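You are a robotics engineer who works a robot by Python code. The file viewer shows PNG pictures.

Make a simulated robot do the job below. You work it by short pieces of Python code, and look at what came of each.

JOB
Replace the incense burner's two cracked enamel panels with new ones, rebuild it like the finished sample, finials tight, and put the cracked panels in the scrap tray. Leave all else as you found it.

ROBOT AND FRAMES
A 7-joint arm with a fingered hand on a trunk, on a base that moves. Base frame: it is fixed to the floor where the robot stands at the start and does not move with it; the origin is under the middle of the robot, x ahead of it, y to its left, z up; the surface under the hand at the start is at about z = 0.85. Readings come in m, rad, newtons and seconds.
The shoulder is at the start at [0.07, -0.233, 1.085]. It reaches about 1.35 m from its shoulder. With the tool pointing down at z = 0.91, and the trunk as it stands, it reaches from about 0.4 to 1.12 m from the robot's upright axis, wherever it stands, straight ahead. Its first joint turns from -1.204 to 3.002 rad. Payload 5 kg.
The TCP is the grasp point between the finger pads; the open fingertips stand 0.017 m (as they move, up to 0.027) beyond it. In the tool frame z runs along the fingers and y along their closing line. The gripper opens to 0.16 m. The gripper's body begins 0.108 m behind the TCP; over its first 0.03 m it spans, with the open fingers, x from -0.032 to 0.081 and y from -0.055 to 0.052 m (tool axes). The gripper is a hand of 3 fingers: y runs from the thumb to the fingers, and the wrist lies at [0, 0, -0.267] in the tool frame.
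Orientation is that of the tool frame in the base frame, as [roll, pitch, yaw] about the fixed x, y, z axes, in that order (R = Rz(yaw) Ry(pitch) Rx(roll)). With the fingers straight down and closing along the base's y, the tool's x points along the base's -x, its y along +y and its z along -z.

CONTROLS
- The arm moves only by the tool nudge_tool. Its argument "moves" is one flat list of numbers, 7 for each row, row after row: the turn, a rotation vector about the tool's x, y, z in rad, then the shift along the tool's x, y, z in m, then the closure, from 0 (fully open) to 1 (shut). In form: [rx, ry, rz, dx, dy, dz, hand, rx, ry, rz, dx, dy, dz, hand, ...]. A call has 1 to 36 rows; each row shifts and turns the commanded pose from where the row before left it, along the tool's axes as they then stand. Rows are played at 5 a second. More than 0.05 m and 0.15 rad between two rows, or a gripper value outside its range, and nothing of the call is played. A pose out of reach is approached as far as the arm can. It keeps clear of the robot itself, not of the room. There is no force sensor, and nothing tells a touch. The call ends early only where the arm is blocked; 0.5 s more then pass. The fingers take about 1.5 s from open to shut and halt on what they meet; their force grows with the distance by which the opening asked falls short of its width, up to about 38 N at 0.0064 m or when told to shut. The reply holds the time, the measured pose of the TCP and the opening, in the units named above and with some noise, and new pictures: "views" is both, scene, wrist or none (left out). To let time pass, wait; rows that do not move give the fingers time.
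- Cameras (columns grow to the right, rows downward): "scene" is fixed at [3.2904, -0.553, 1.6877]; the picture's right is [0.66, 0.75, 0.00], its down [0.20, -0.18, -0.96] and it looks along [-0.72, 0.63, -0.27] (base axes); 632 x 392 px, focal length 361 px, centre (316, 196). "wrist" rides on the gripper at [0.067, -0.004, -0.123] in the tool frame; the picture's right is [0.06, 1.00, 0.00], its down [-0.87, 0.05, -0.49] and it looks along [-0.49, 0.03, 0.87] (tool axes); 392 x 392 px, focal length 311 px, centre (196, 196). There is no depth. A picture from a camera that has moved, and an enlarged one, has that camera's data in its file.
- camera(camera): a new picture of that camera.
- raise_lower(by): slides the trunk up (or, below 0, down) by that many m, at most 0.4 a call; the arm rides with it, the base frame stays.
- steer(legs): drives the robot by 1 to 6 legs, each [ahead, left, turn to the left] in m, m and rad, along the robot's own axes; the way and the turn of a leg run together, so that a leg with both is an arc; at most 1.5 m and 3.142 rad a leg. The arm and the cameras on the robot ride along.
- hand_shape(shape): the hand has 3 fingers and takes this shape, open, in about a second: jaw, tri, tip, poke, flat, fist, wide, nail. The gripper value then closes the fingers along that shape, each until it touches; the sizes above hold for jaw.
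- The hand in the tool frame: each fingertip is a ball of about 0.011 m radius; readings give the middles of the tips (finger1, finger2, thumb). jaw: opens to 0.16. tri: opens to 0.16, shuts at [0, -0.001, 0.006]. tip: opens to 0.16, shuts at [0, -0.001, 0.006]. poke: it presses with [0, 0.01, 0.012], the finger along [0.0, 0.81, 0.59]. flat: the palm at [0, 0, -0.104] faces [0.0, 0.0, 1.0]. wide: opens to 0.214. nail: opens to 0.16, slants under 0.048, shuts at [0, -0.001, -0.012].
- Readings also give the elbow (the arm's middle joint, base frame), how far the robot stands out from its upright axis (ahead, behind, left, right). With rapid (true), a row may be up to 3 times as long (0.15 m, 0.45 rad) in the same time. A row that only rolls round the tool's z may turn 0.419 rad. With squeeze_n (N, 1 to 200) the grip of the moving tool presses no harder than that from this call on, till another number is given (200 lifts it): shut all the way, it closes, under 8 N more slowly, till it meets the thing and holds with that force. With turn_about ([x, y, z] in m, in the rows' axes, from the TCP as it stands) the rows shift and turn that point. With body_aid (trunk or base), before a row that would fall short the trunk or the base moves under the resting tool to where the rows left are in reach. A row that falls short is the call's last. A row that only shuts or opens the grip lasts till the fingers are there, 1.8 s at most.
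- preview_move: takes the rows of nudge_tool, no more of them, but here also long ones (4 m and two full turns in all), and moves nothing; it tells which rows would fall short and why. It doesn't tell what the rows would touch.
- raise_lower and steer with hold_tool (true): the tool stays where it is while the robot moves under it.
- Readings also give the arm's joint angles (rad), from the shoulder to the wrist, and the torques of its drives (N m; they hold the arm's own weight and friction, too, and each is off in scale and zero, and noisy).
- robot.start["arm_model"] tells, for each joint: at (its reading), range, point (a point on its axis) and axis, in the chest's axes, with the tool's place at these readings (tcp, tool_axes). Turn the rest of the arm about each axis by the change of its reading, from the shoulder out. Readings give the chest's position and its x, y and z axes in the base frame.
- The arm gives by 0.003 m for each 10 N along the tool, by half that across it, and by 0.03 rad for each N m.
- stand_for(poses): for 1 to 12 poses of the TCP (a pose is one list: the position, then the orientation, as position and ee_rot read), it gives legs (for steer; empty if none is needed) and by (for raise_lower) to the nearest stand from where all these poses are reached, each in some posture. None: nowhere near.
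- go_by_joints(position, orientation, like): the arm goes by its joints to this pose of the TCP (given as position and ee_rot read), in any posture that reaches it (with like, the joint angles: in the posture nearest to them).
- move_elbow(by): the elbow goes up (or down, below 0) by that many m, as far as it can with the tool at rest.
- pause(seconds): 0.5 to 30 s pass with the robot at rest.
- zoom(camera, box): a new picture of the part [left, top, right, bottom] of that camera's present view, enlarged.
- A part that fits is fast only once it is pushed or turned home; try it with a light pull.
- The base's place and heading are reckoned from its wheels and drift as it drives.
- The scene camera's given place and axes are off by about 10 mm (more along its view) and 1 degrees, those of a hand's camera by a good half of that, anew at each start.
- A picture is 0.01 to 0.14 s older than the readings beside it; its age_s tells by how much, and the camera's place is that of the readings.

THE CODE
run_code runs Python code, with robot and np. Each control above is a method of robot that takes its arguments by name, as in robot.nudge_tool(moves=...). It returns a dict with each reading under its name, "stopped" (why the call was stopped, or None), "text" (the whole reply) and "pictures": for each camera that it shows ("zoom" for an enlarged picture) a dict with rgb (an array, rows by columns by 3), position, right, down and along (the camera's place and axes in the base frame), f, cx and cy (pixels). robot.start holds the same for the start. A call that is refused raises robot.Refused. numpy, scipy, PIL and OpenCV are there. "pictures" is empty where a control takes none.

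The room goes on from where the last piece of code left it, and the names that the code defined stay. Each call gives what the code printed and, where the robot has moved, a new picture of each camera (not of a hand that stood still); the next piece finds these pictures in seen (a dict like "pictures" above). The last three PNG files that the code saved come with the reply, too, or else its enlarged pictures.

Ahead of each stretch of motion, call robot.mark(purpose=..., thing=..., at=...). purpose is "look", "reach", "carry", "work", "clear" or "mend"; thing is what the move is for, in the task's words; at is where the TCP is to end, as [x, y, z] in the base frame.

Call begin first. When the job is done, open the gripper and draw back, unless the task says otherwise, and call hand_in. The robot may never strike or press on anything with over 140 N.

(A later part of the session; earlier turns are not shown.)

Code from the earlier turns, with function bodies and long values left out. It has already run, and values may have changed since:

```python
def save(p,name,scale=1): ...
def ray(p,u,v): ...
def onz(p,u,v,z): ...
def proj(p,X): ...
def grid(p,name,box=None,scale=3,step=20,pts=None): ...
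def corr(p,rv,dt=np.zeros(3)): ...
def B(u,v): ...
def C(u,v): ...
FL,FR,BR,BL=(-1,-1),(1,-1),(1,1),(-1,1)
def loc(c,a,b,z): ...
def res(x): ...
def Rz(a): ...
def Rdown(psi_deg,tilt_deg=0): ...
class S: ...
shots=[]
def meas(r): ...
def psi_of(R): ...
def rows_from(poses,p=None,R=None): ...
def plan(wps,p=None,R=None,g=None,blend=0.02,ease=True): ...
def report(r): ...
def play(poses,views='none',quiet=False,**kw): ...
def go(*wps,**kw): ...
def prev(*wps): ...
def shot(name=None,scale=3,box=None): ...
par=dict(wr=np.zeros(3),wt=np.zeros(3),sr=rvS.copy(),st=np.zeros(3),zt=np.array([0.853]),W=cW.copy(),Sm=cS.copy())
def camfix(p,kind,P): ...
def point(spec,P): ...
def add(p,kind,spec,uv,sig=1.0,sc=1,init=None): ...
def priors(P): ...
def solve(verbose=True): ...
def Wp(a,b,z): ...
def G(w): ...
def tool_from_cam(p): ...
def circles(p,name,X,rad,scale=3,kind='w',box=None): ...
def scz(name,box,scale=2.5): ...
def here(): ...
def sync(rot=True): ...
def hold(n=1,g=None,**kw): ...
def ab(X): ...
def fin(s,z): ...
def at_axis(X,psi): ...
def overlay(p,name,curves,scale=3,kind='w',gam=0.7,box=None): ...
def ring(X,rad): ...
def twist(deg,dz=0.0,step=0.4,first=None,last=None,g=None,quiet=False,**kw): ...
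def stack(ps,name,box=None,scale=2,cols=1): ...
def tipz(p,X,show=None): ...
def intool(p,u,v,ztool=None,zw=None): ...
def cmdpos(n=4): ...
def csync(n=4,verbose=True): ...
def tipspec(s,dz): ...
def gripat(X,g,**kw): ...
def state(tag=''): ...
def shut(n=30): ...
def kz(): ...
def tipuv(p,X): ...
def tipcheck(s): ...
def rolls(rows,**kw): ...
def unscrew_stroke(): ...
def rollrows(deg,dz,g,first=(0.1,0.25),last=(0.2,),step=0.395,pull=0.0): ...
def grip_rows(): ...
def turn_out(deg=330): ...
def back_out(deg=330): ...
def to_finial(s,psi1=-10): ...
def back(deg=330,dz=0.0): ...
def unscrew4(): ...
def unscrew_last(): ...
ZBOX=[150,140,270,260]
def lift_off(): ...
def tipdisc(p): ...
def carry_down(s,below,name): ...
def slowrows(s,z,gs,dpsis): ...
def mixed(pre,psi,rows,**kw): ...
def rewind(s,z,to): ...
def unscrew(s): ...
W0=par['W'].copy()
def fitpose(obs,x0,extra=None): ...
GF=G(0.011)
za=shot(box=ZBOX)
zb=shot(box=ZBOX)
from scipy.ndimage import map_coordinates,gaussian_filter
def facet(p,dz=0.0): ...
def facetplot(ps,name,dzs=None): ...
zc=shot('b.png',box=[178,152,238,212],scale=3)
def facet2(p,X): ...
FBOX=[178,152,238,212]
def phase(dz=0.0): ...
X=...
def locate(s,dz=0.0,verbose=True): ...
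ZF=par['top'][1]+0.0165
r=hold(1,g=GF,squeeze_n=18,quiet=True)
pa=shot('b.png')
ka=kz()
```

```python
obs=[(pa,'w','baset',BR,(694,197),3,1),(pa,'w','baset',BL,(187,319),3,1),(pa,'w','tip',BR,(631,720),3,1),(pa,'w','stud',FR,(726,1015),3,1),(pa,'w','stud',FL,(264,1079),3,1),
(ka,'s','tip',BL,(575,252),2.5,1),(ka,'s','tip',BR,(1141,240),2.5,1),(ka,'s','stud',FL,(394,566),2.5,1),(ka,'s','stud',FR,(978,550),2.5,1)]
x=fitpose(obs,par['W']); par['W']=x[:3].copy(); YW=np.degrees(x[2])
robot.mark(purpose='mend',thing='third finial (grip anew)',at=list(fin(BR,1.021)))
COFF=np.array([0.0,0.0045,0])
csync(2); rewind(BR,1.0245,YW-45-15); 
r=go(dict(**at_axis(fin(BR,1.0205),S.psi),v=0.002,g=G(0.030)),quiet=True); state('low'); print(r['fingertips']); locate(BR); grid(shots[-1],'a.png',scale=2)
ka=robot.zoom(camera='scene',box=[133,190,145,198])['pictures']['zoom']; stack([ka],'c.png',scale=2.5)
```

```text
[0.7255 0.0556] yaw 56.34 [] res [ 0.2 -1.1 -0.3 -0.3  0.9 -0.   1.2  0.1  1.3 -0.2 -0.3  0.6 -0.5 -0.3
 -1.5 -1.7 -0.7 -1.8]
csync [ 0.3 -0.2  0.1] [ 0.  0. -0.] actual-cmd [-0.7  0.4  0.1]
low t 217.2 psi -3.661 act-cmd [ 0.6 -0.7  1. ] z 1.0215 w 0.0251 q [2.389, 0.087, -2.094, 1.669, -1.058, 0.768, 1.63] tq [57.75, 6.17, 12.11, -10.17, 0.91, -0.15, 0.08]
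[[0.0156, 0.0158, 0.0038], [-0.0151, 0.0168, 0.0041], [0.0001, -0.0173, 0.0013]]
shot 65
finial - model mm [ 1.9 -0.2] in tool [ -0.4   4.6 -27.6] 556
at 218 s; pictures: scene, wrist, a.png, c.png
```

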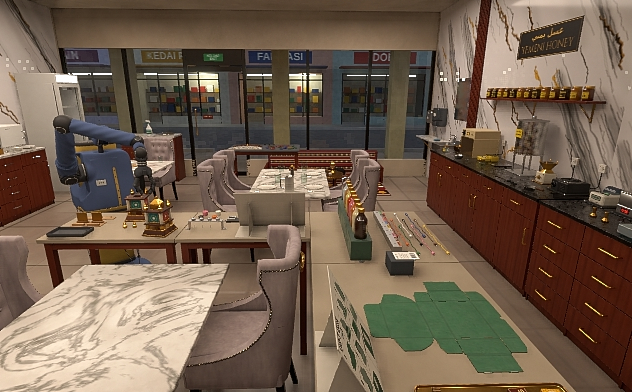

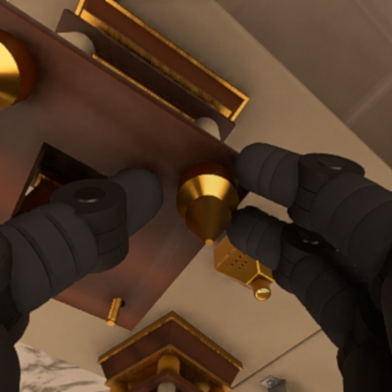

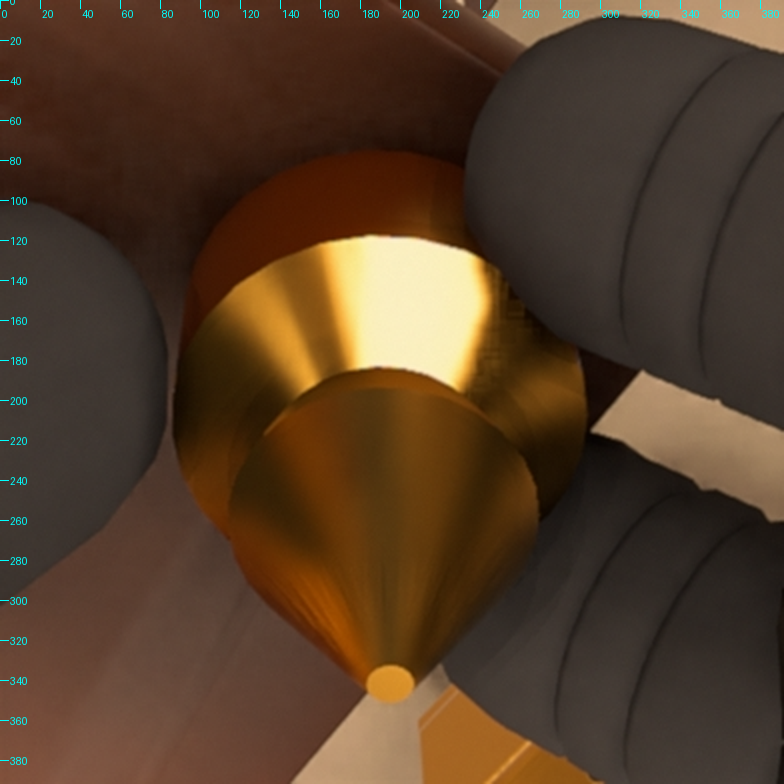

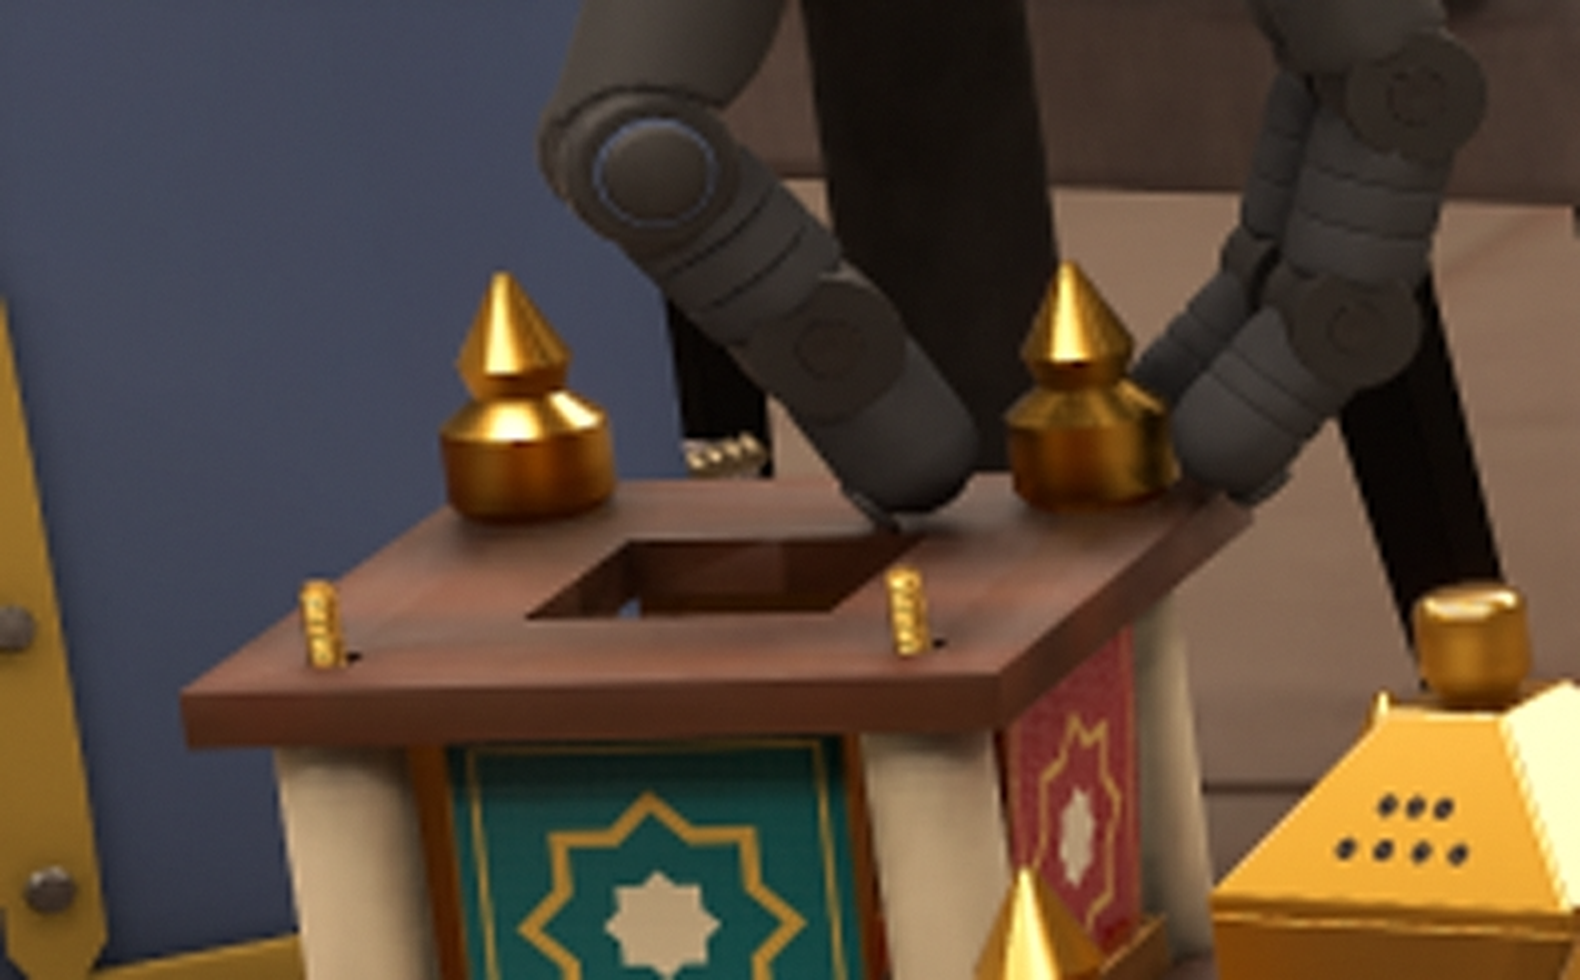

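```python
r=robot.pause(seconds=0.5); S.last=r; state('rest'); print(r['fingertips'])
r=hold(1,g=1.0,squeeze_n=22,quiet=True); state('shut'); print(r['fingertips'])
r=play([(S.p+[0,0,-0.0005],S.R,1.0),(S.p+[0,0,-0.001],S.R,1.0)],quiet=True); state('shut'); print(r['fingertips'])
r=robot.pause(seconds=0.5); S.last=r; state('rest'); print(r['fingertips'])
locate(BR); grid(shots[-1],'a.png',scale=2); phase()
ka=robot.zoom(camera='scene',box=[133,190,145,198])['pictures']['zoom']; stack([ka],'c.png',scale=2.5)
```

```text
rest t 222.3 psi -3.661 act-cmd [0.8 0.4 3.4] z 1.0239 w 0.03 q [2.395, 0.08, -2.096, 1.662, -1.063, 0.775, 1.623] tq [52.08, 6.56, 9.11, -8.28, 0.12, 0.17, 0.15]
[[0.0151, 0.0256, 0.0046], [-0.0149, 0.0267, 0.0072], [-0.0001, -0.0261, 0.0041]]
shut t 223.4 psi -3.661 act-cmd [ 0.8 -0.5  3.5] z 1.024 w 0.0188 q [2.393, 0.089, -2.093, 1.667, -1.059, 0.766, 1.63] tq [52.91, 0.81, 10.96, -7.95, 0.91, 0.45, 0.11]
[[0.0151, 0.0043, 0.0008], [-0.015, 0.0218, 0.0064], [-0.0003, -0.0076, -0.0022]]
shut t 224.2 psi -3.661 act-cmd [2.8 0.6 4.5] z 1.024 w 0.0144 q [2.393, 0.087, -2.093, 1.665, -1.059, 0.768, 1.628] tq [46.03, 2.02, 9.98, -5.54, 0.66, 1.17, 0.18]
[[0.0155, 0.0022, 0.0005], [-0.0149, 0.0202, 0.0058], [0.0002, -0.0073, -0.0013]]
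rest t 224.7 psi -3.661 act-cmd [2.7 0.6 4.5] z 1.024 w 0.0144 q [2.391, 0.087, -2.093, 1.663, -1.059, 0.77, 1.628] tq [47.05, 1.81, 9.86, -5.87, 0.65, 1.21, 0.15]
[[0.0155, 0.0022, 0.0005], [-0.0149, 0.0202, 0.0058], [0.0002, -0.0073, -0.0013]]
shot 66
finial - model mm [5.7 4.2] in tool [ -2.7   8.3 -25.8] 370
shot 67
shot 68
facets (np.float64(0.5), 'hand', np.float64(176.2), 'rel', np.float64(4.4), 'amp um', 251, 'fit um', 949, 'r', np.float64(0.0135))
at 225 s; pictures: scene, wrist, a.png, c.png
```

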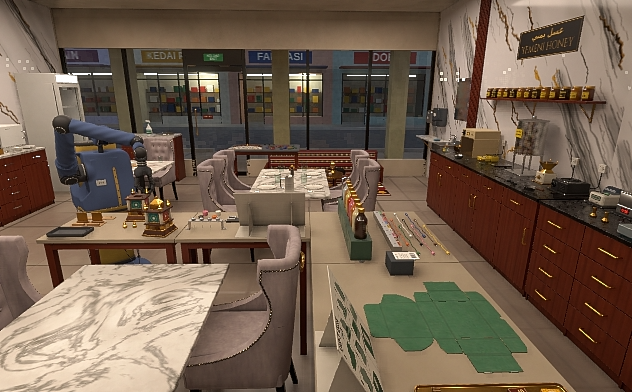

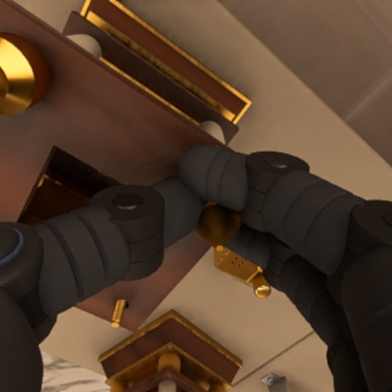

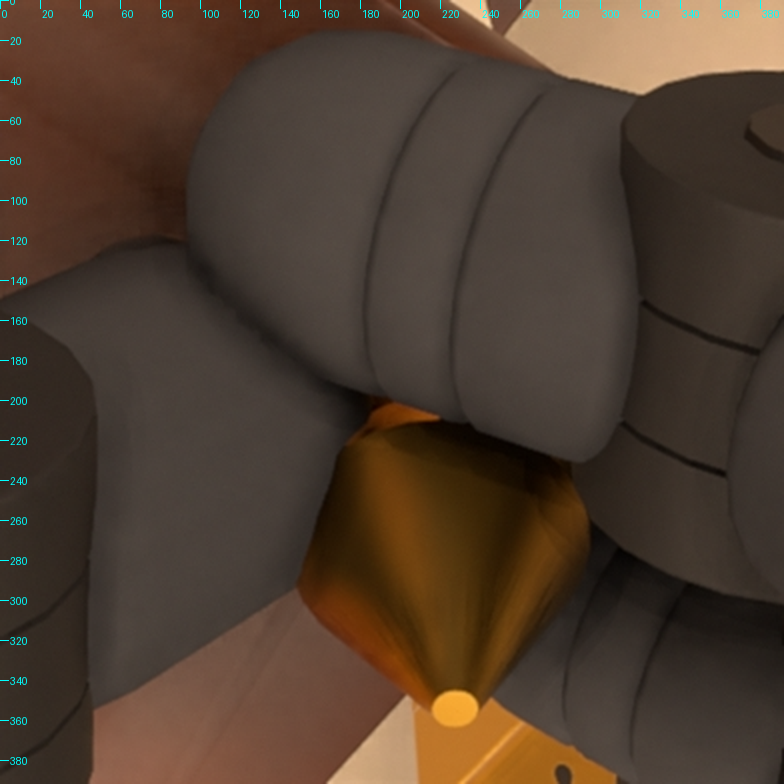

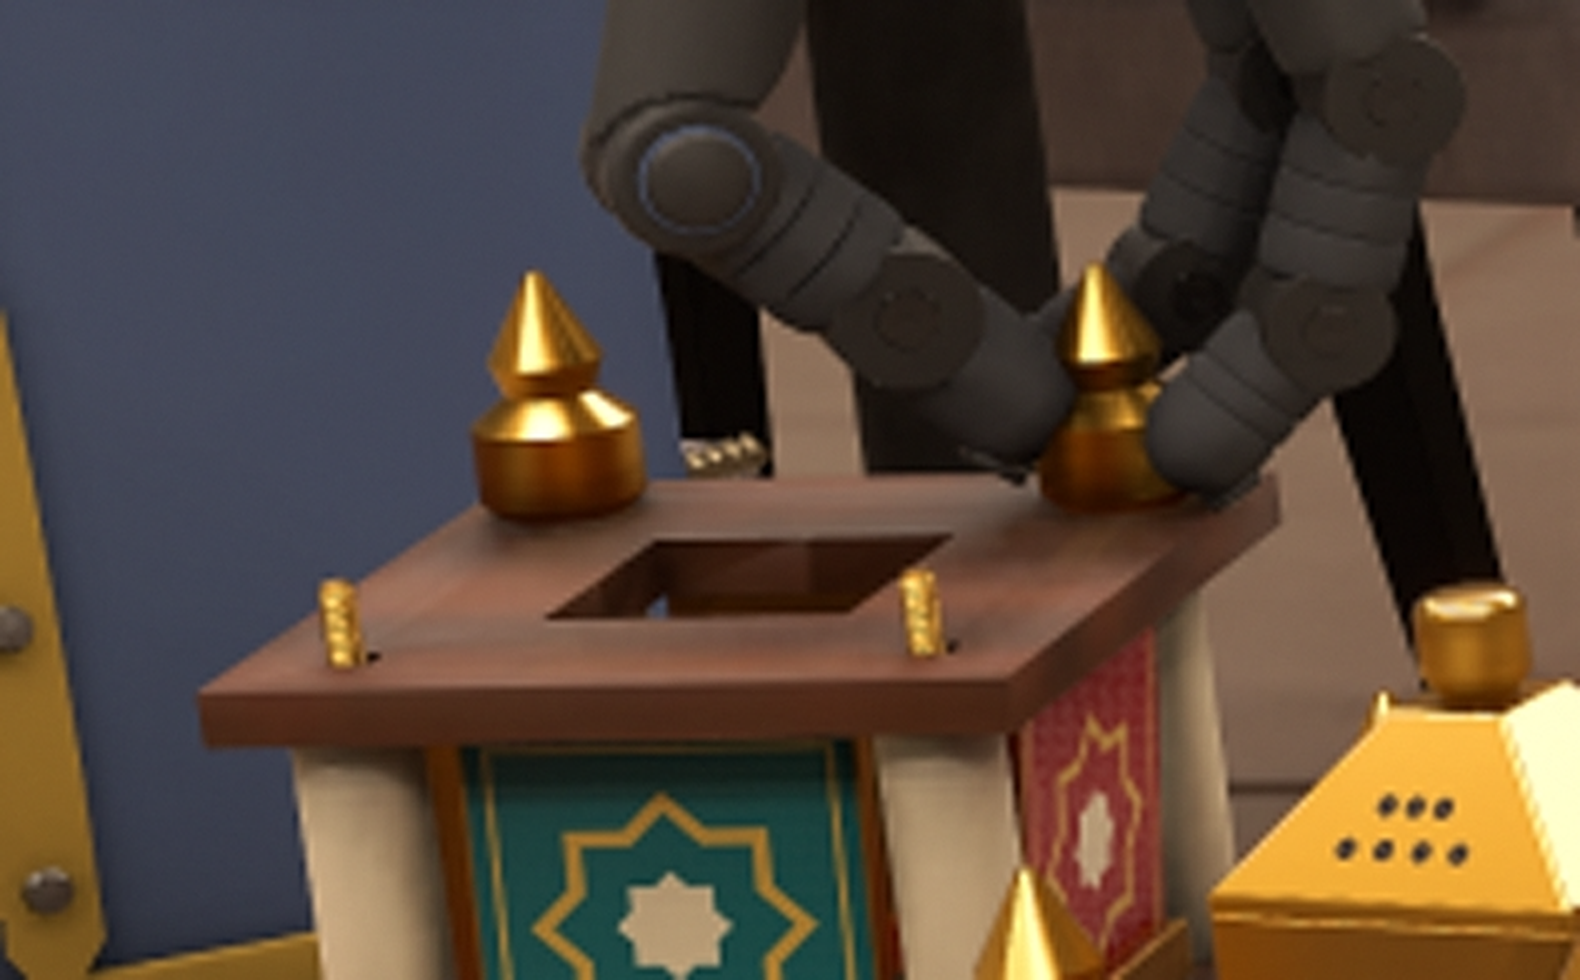

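```python
robot.mark(purpose='mend',thing='third finial (grip anew)',at=list(fin(BR,1.025)))
p0=S.p.copy(); g=G(0.044)
play([(p0+[0.001,0.001,0.003],S.R,g),(p0+[0.002,0.002,0.006],S.R,g),(p0+[0.003,0.003,0.0075],S.R,g),(p0+[0.003,0.003,0.008],S.R,g),(p0+[0.003,0.003,0.008],S.R,g)],quiet=True); state('open'); print(S.last['fingertips']); csync(2)
pa=shot('a.png'); ka=kz(); stack([ka],'c.png',scale=2.5); X=locate(BR); phase();
```

```text
open t 226.2 psi -3.661 act-cmd [ 0.4 -2.8 -0.8] z 1.0267 w 0.0458 q [2.395, 0.08, -2.096, 1.653, -1.068, 0.782, 1.613] tq [57.61, 1.15, 16.54, -11.13, 2.89, -0.05, 0.42]
[[0.0149, 0.0208, 0.0011], [-0.0146, 0.0404, 0.0075], [0.0, -0.0338, 0.005]]
csync [ 0.1 -0.1  0.5] [0.   0.   0.02] actual-cmd [ 0.3 -2.7 -1.3]
shot 69
shot 70
finial - model mm [12.6  6. ] in tool [ -8.7  10.8 -23.2] 154
shot 71
shot 72
facets (np.float64(4.1), 'hand', np.float64(176.3), 'rel', np.float64(7.7), 'amp um', 404, 'fit um', 944, 'r', np.float64(0.0133))
at 226 s; pictures: scene, wrist, a.png, c.png
```

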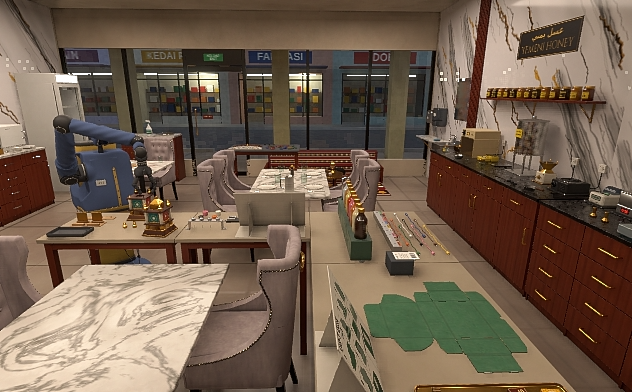

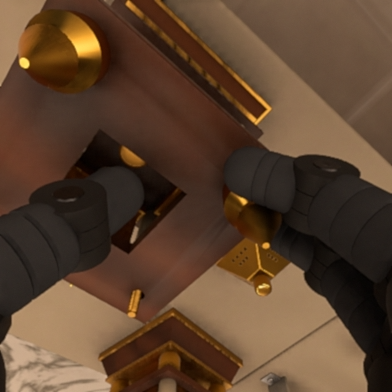

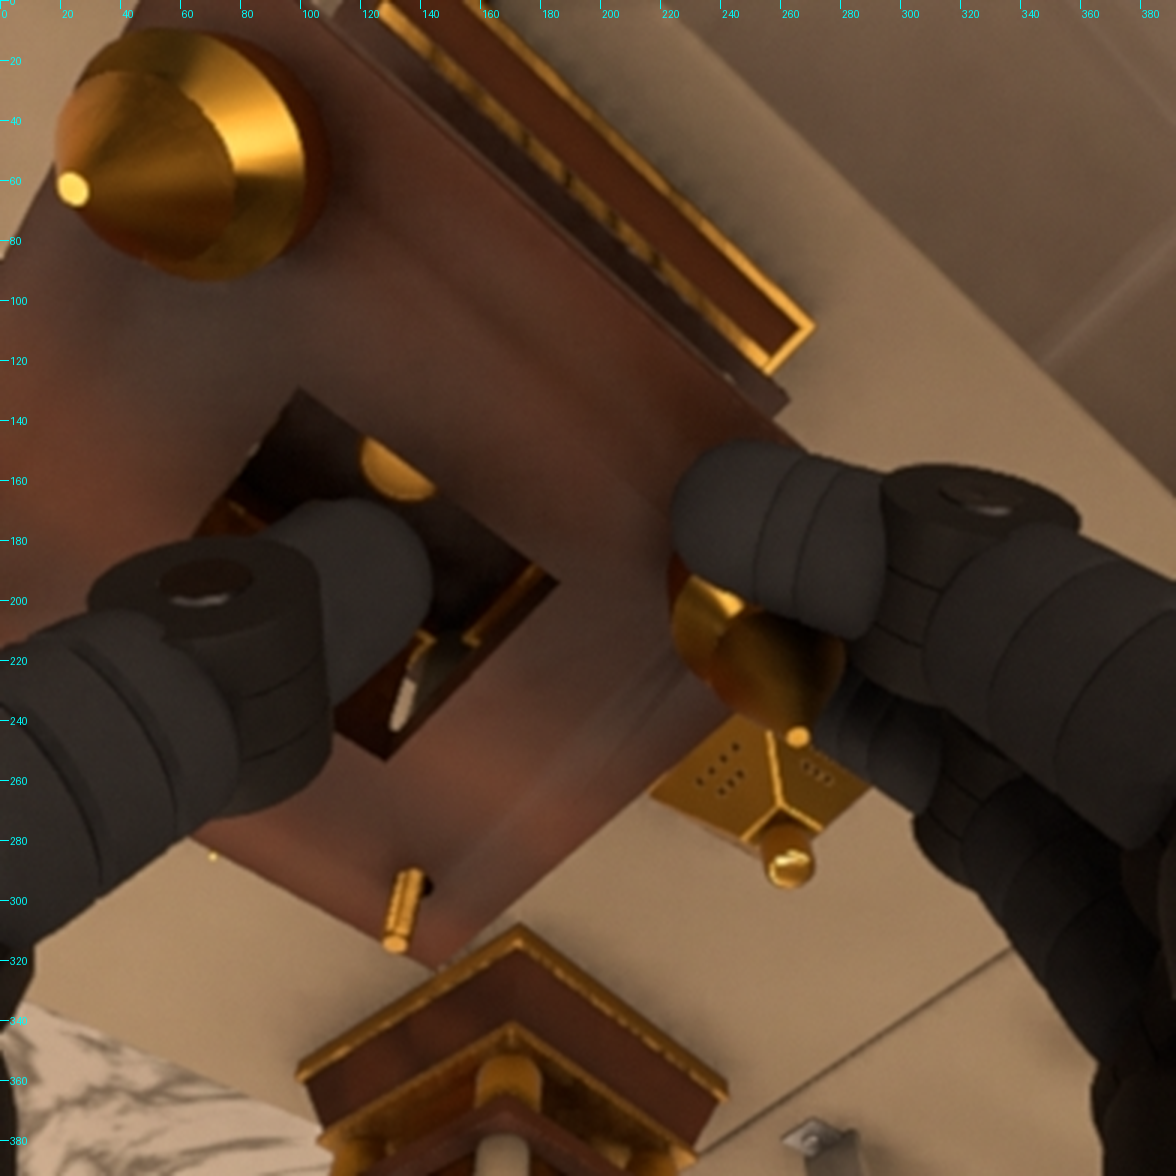

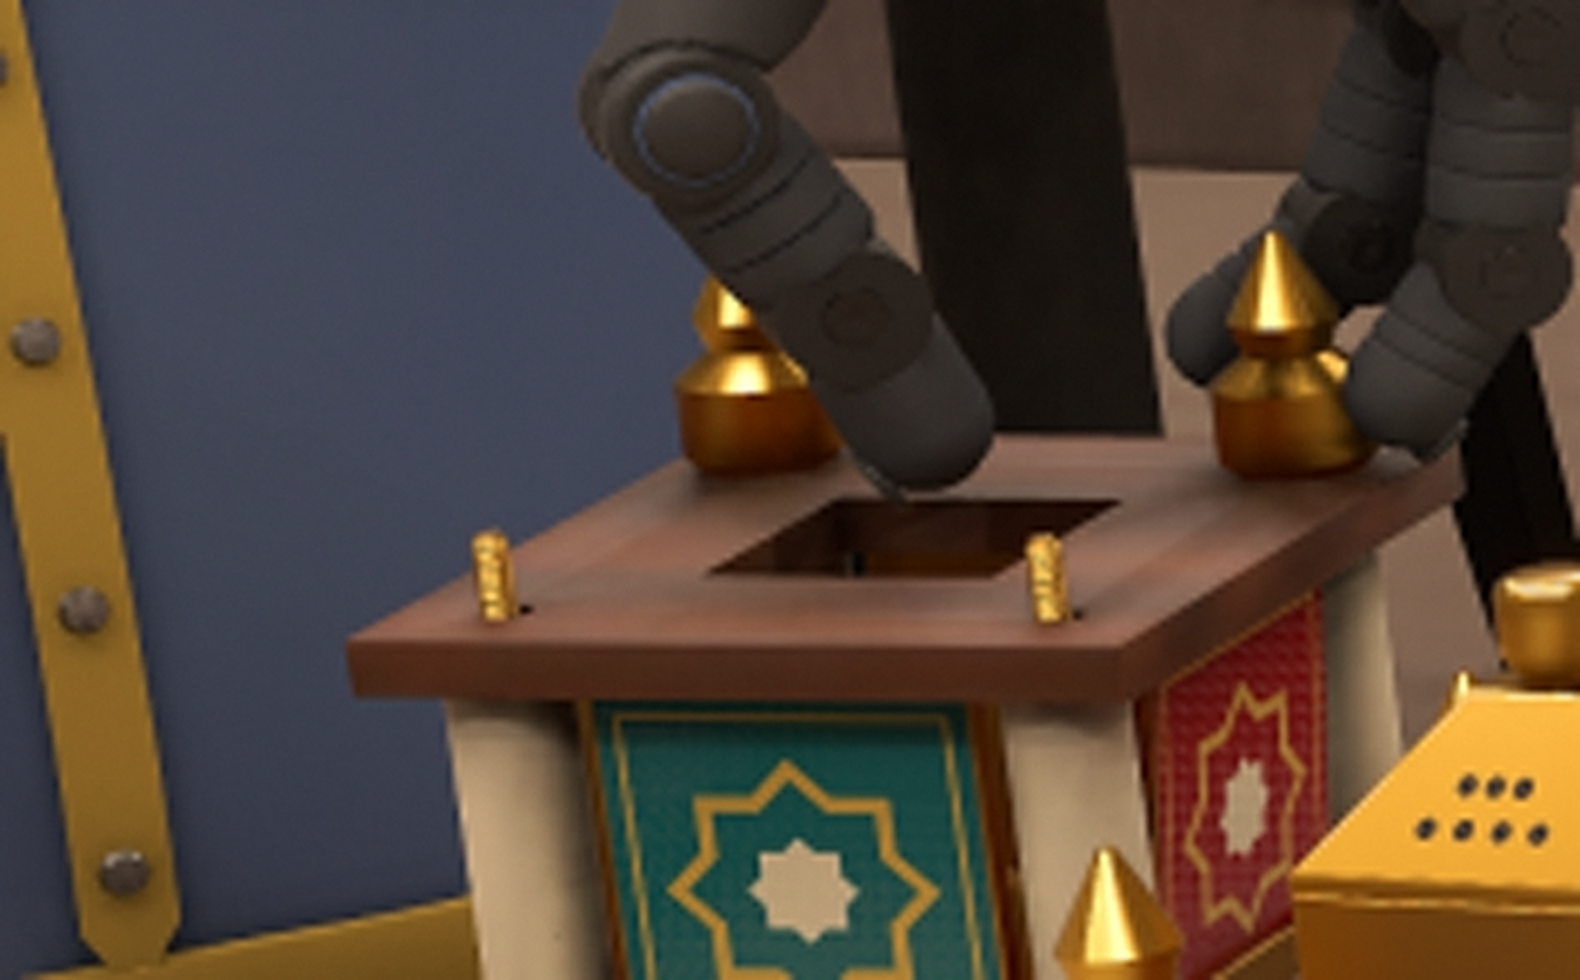

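```python
obs=[(pa,'w','baset',BR,(816,325),3,1),(pa,'w','tip',BL,(73,189),3,1),(pa,'w','tip',BR,(797,737),3,1),(pa,'w','stud',FR,(394,944),3,1),
(ka,'s','tip',BR,(1272,231),2.5,1),(ka,'s','stud',FL,(490,535),2.5,1),(ka,'s','stud',FR,(1044,538),2.5,1)]
x=fitpose(obs,par['W']); print(W0)
print(intool(pa,797/3,737/3,zw=par['tip'][1]))
scz('b.png',[116,180,160,230],2);
```

```text
[0.7246 0.0746] yaw 48.9 [] res [-0.3  0.8 -1.4 -0.6 -0.8  1.  -0.7  0.3  1.9 -1.   1.  -1.7  0.3 -1.4]
[0.7271086  0.03774251 0.93902508]
[-0.0022998   0.02479446 -0.02320247]
at 226 s; pictures: b.png
```

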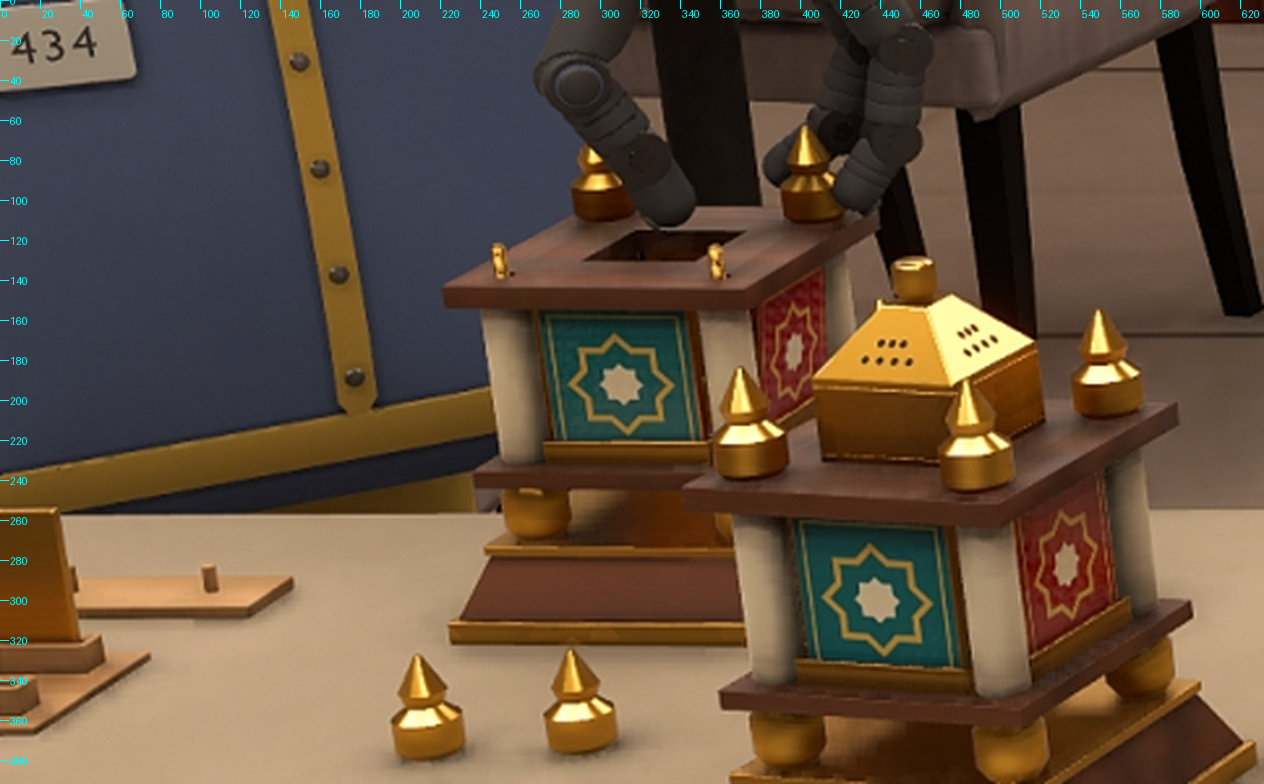

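```python
p0=S.p.copy(); ex,ey=S.R[:,0],S.R[:,1]; g=G(0.05)
play([(p0+ex*0.002+[0,0,0.001],S.R,S.g),(p0+ex*0.004+[0,0,0.003],S.R,g),(p0+ex*0.0045+[0,0,0.004],S.R,g)],quiet=True); state('free'); print(S.last['fingertips'])
pa=shot('a.png'); ka=kz(); stack([ka],'c.png',scale=2.5)
```

```text
free t 227.3 psi -3.661 act-cmd [ 2.6 -2.8 -2.1] z 1.03 w 0.0524 q [2.402, 0.077, -2.093, 1.655, -1.075, 0.787, 1.616] tq [61.4, 2.54, 17.94, -9.92, 2.32, 1.72, 0.29]
[[0.0156, 0.0257, 0.0049], [-0.0146, 0.0458, 0.0076], [0.0004, -0.0368, 0.0047]]
shot 73
at 227 s; pictures: scene, wrist, a.png, c.png
```

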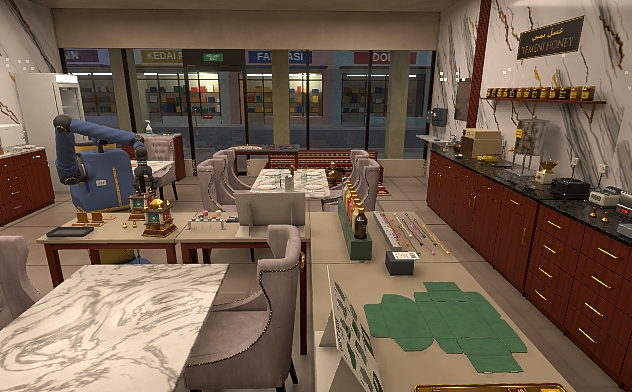

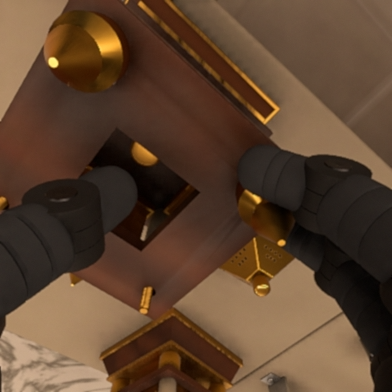

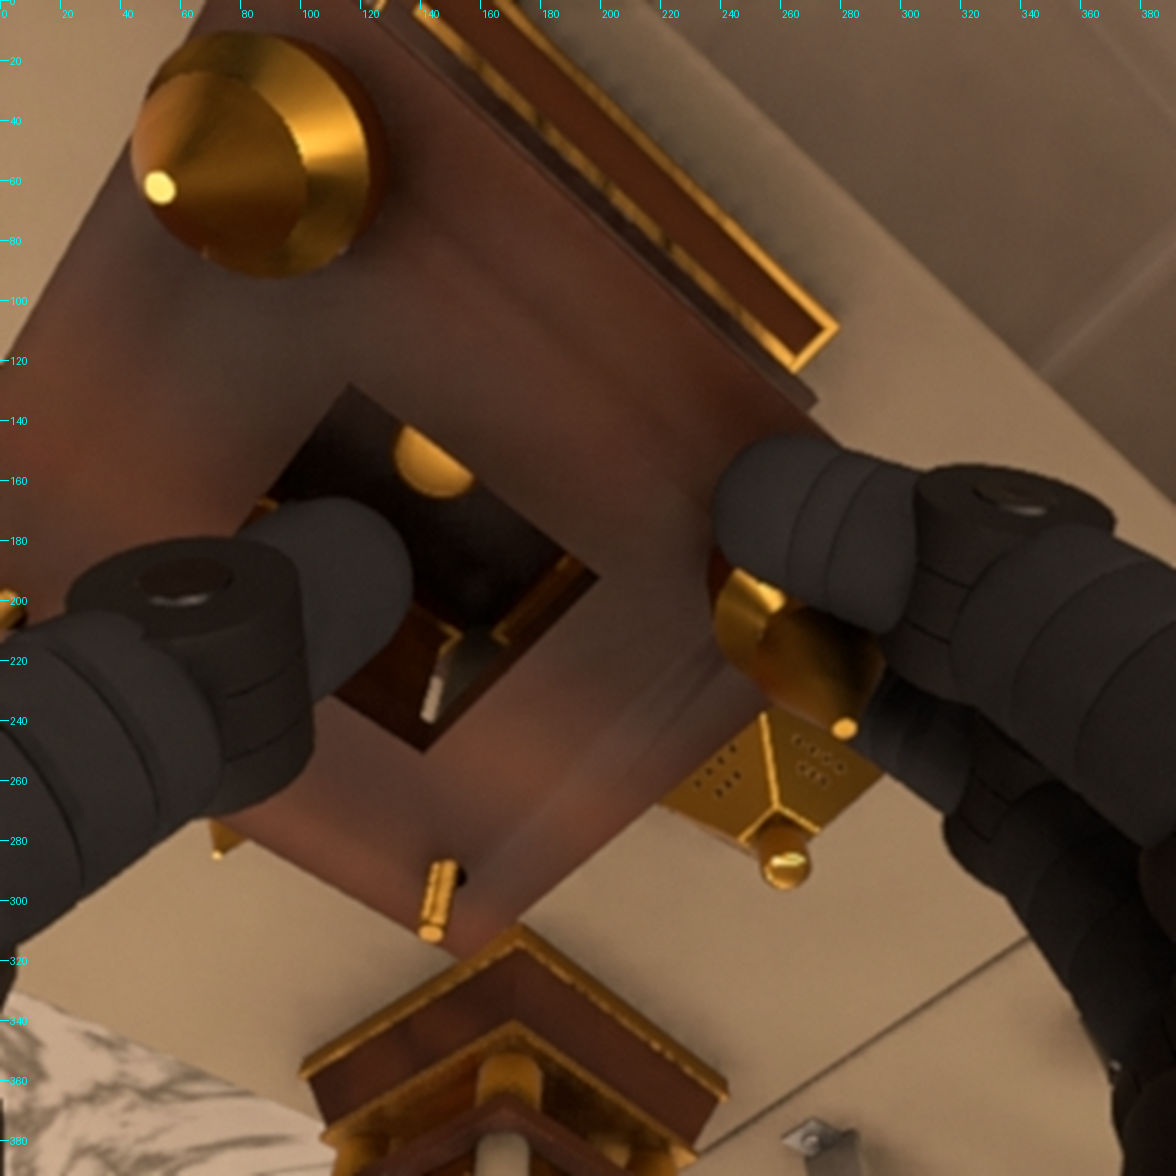

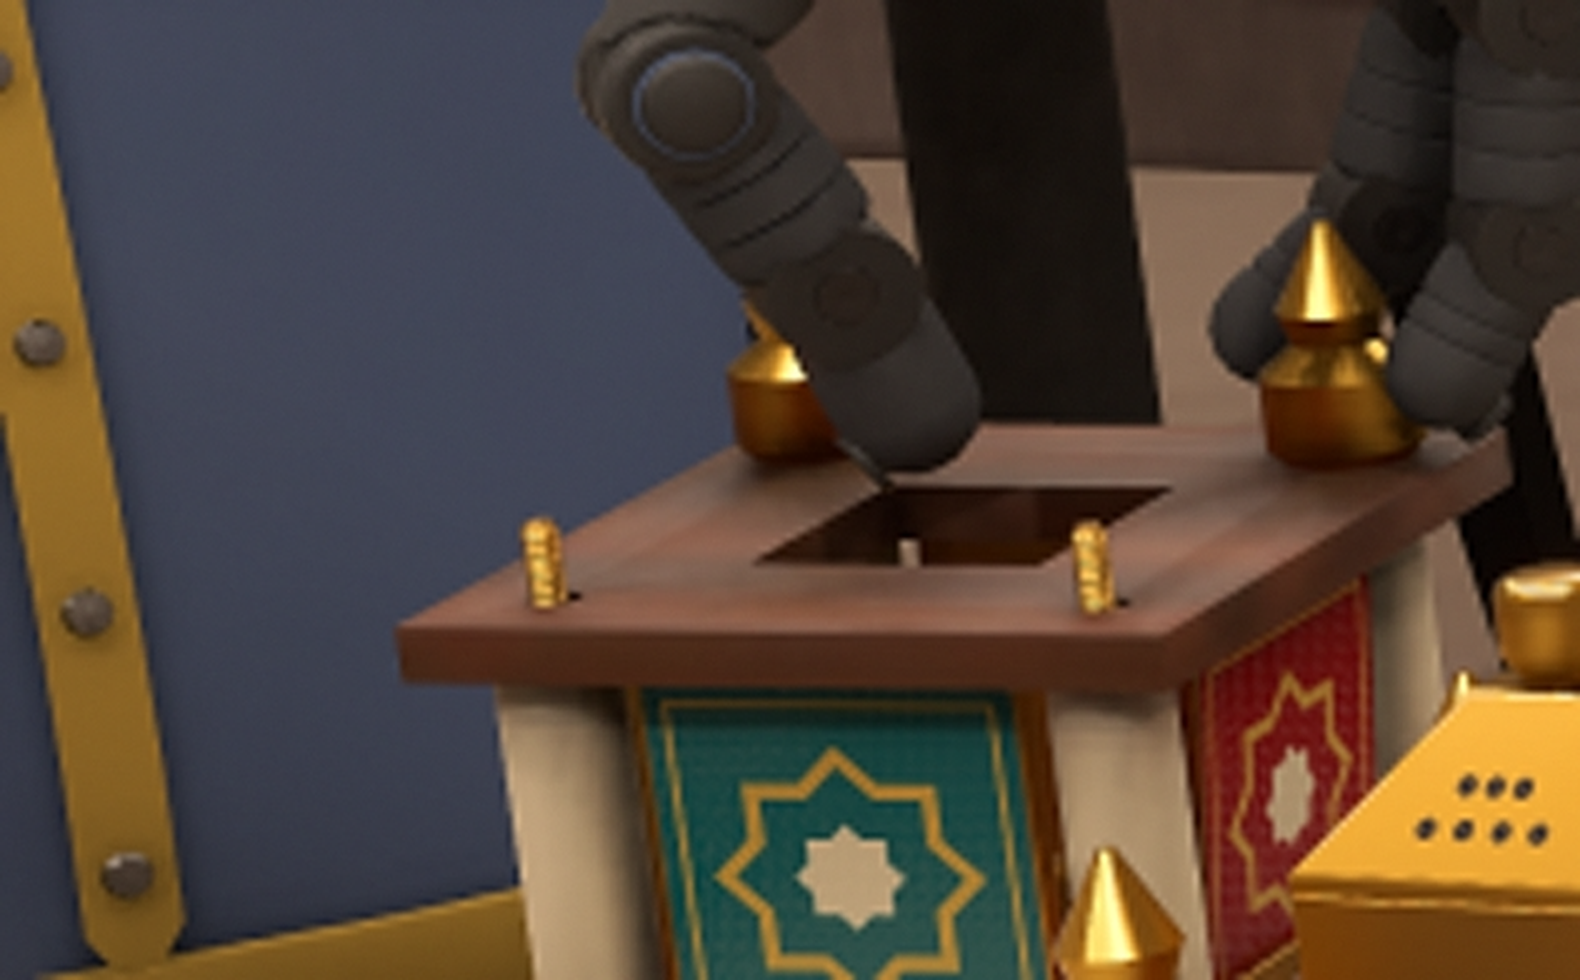

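```python
p0=S.p.copy()
play([(p0-ey*0.002+[0,0,0.002],S.R,S.g),(p0-ey*0.004+[0,0,0.004],S.R,S.g),(p0-ey*0.005+[0,0,0.006],S.R,S.g)],quiet=True); state('free'); print(S.last['fingertips'])
pa=shot('a.png'); kb=kz(); stack([ka,kb],'c.png',scale=2)
```

```text
free t 228.4 psi -3.661 act-cmd [ 1.9  0.4 -5. ] z 1.033 w 0.0525 q [2.407, 0.082, -2.093, 1.662, -1.079, 0.785, 1.613] tq [69.93, 11.74, 15.57, -10.86, -0.16, 2.08, 0.38]
[[0.0151, 0.0283, 0.0045], [-0.0142, 0.0471, 0.0062], [0.0004, -0.0368, 0.0047]]
shot 74
at 228 s; pictures: scene, wrist, a.png, c.png
```

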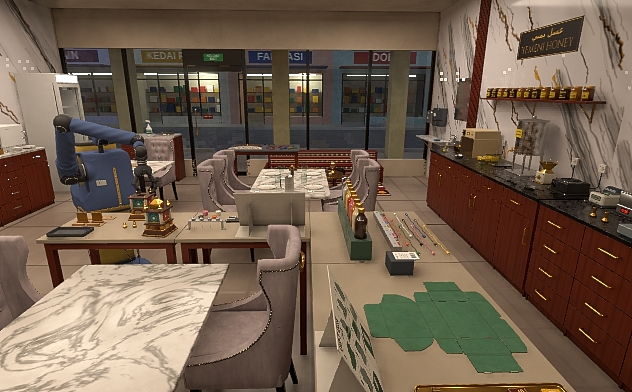

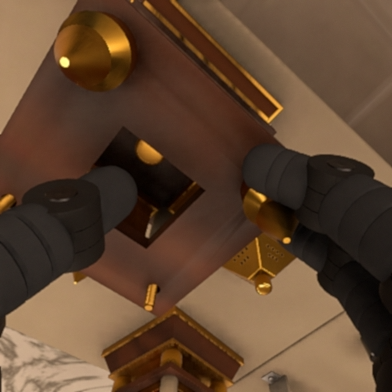

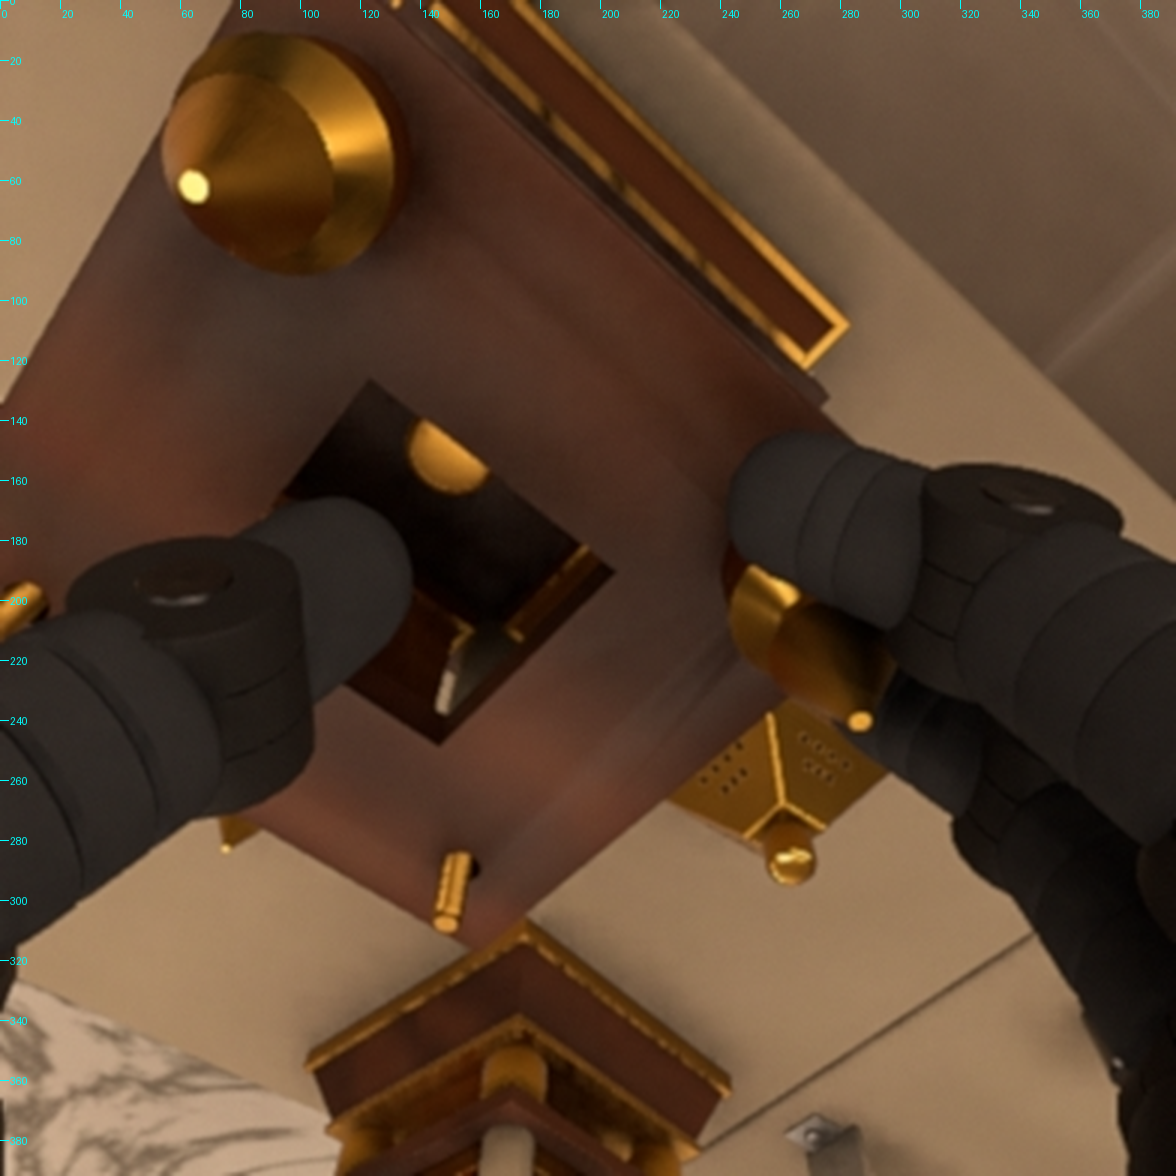

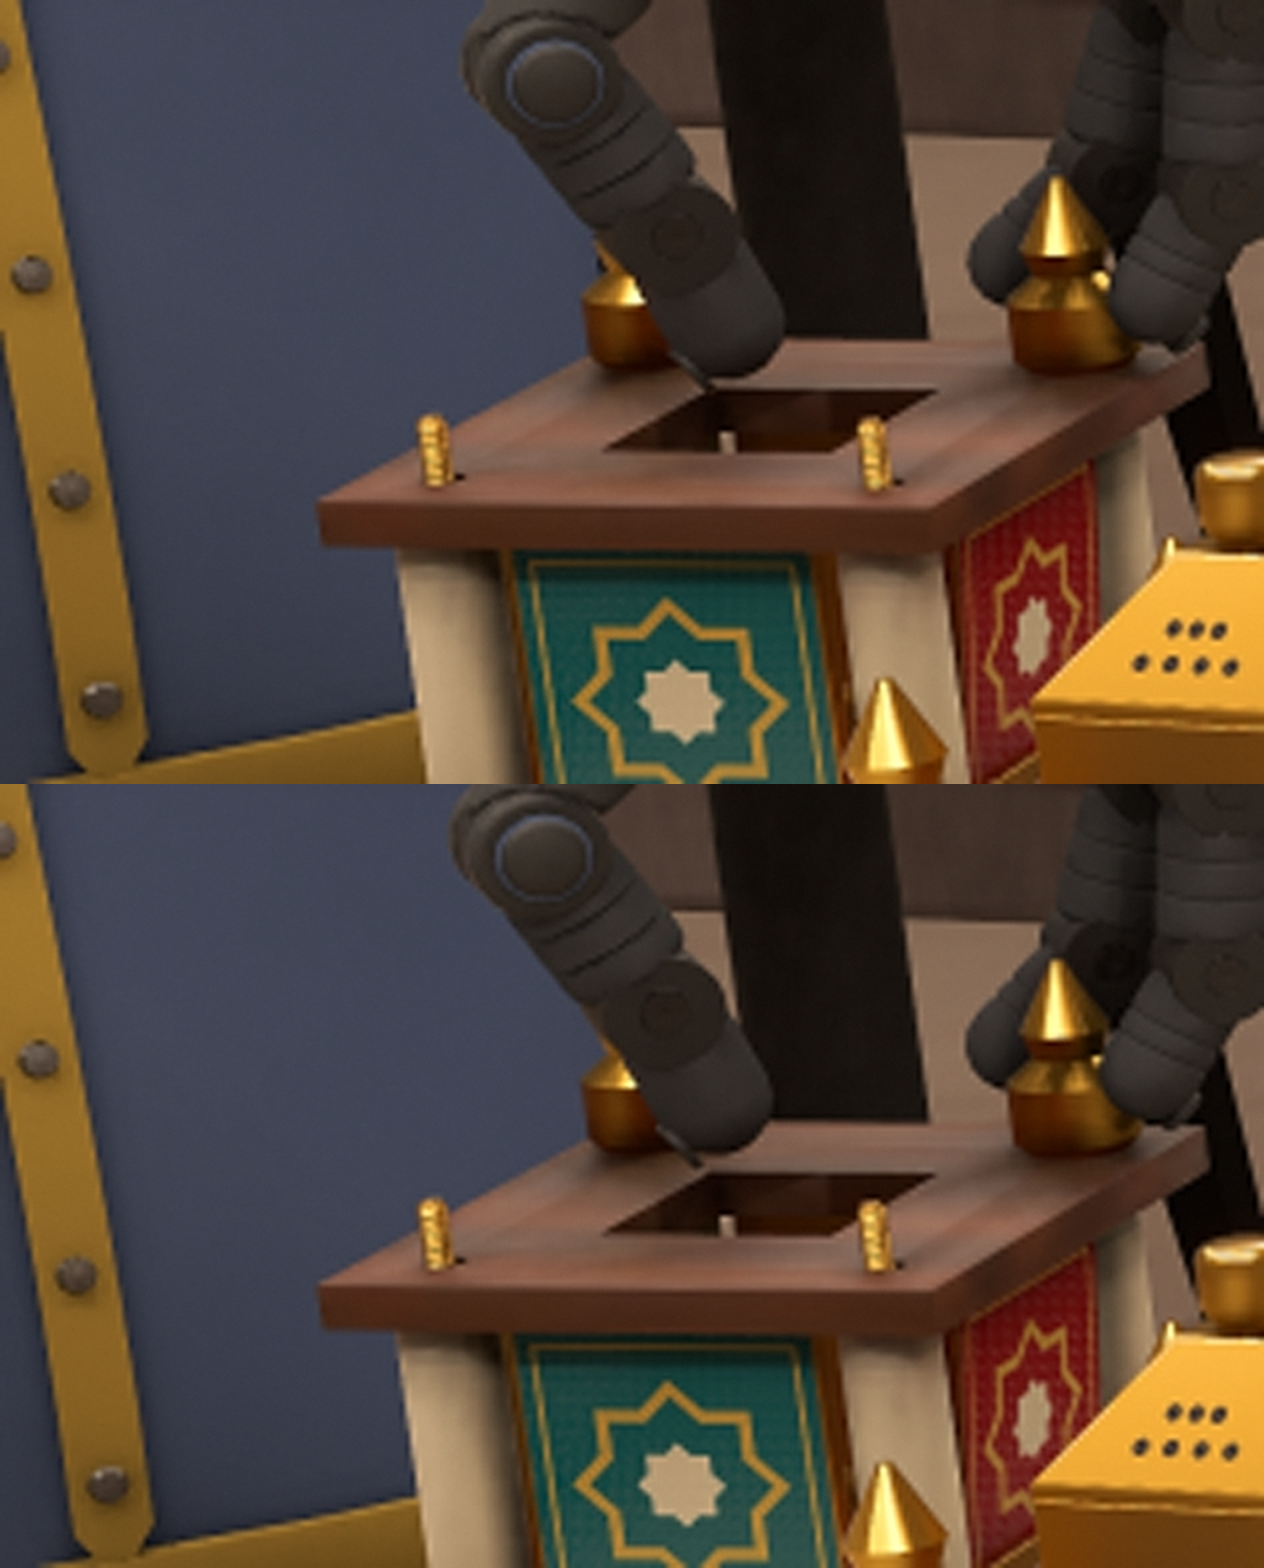

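```python
c=np.array([-0.002,0.034,0]); F=S.p+S.R@c; ps=[]; psi=S.psi
for i in range(1,7):
    R=Rdown(psi-2.6*i); ps.append((F+[0,0,0.0008*i]-R@c,R,S.g))
play(ps,quiet=True); S.psi=psi-15.6; state('twist'); print(S.last['fingertips'])
pa=shot('a.png'); ka=kz(); stack([kb,ka],'c.png',scale=2)
```

```text
twist t 230.0 psi -19.261 act-cmd [ 1.3 -0.1 -8.1] z 1.0347 w 0.0515 q [2.389, 0.094, -2.046, 1.676, -1.129, 0.761, 1.873] tq [72.35, 13.52, 17.31, -12.5, -0.09, 1.52, 0.5]
[[0.0143, 0.029, 0.0059], [-0.0153, 0.0458, 0.007], [0.0004, -0.0368, 0.0047]]
shot 75
at 230 s; pictures: scene, wrist, a.png, c.png
```

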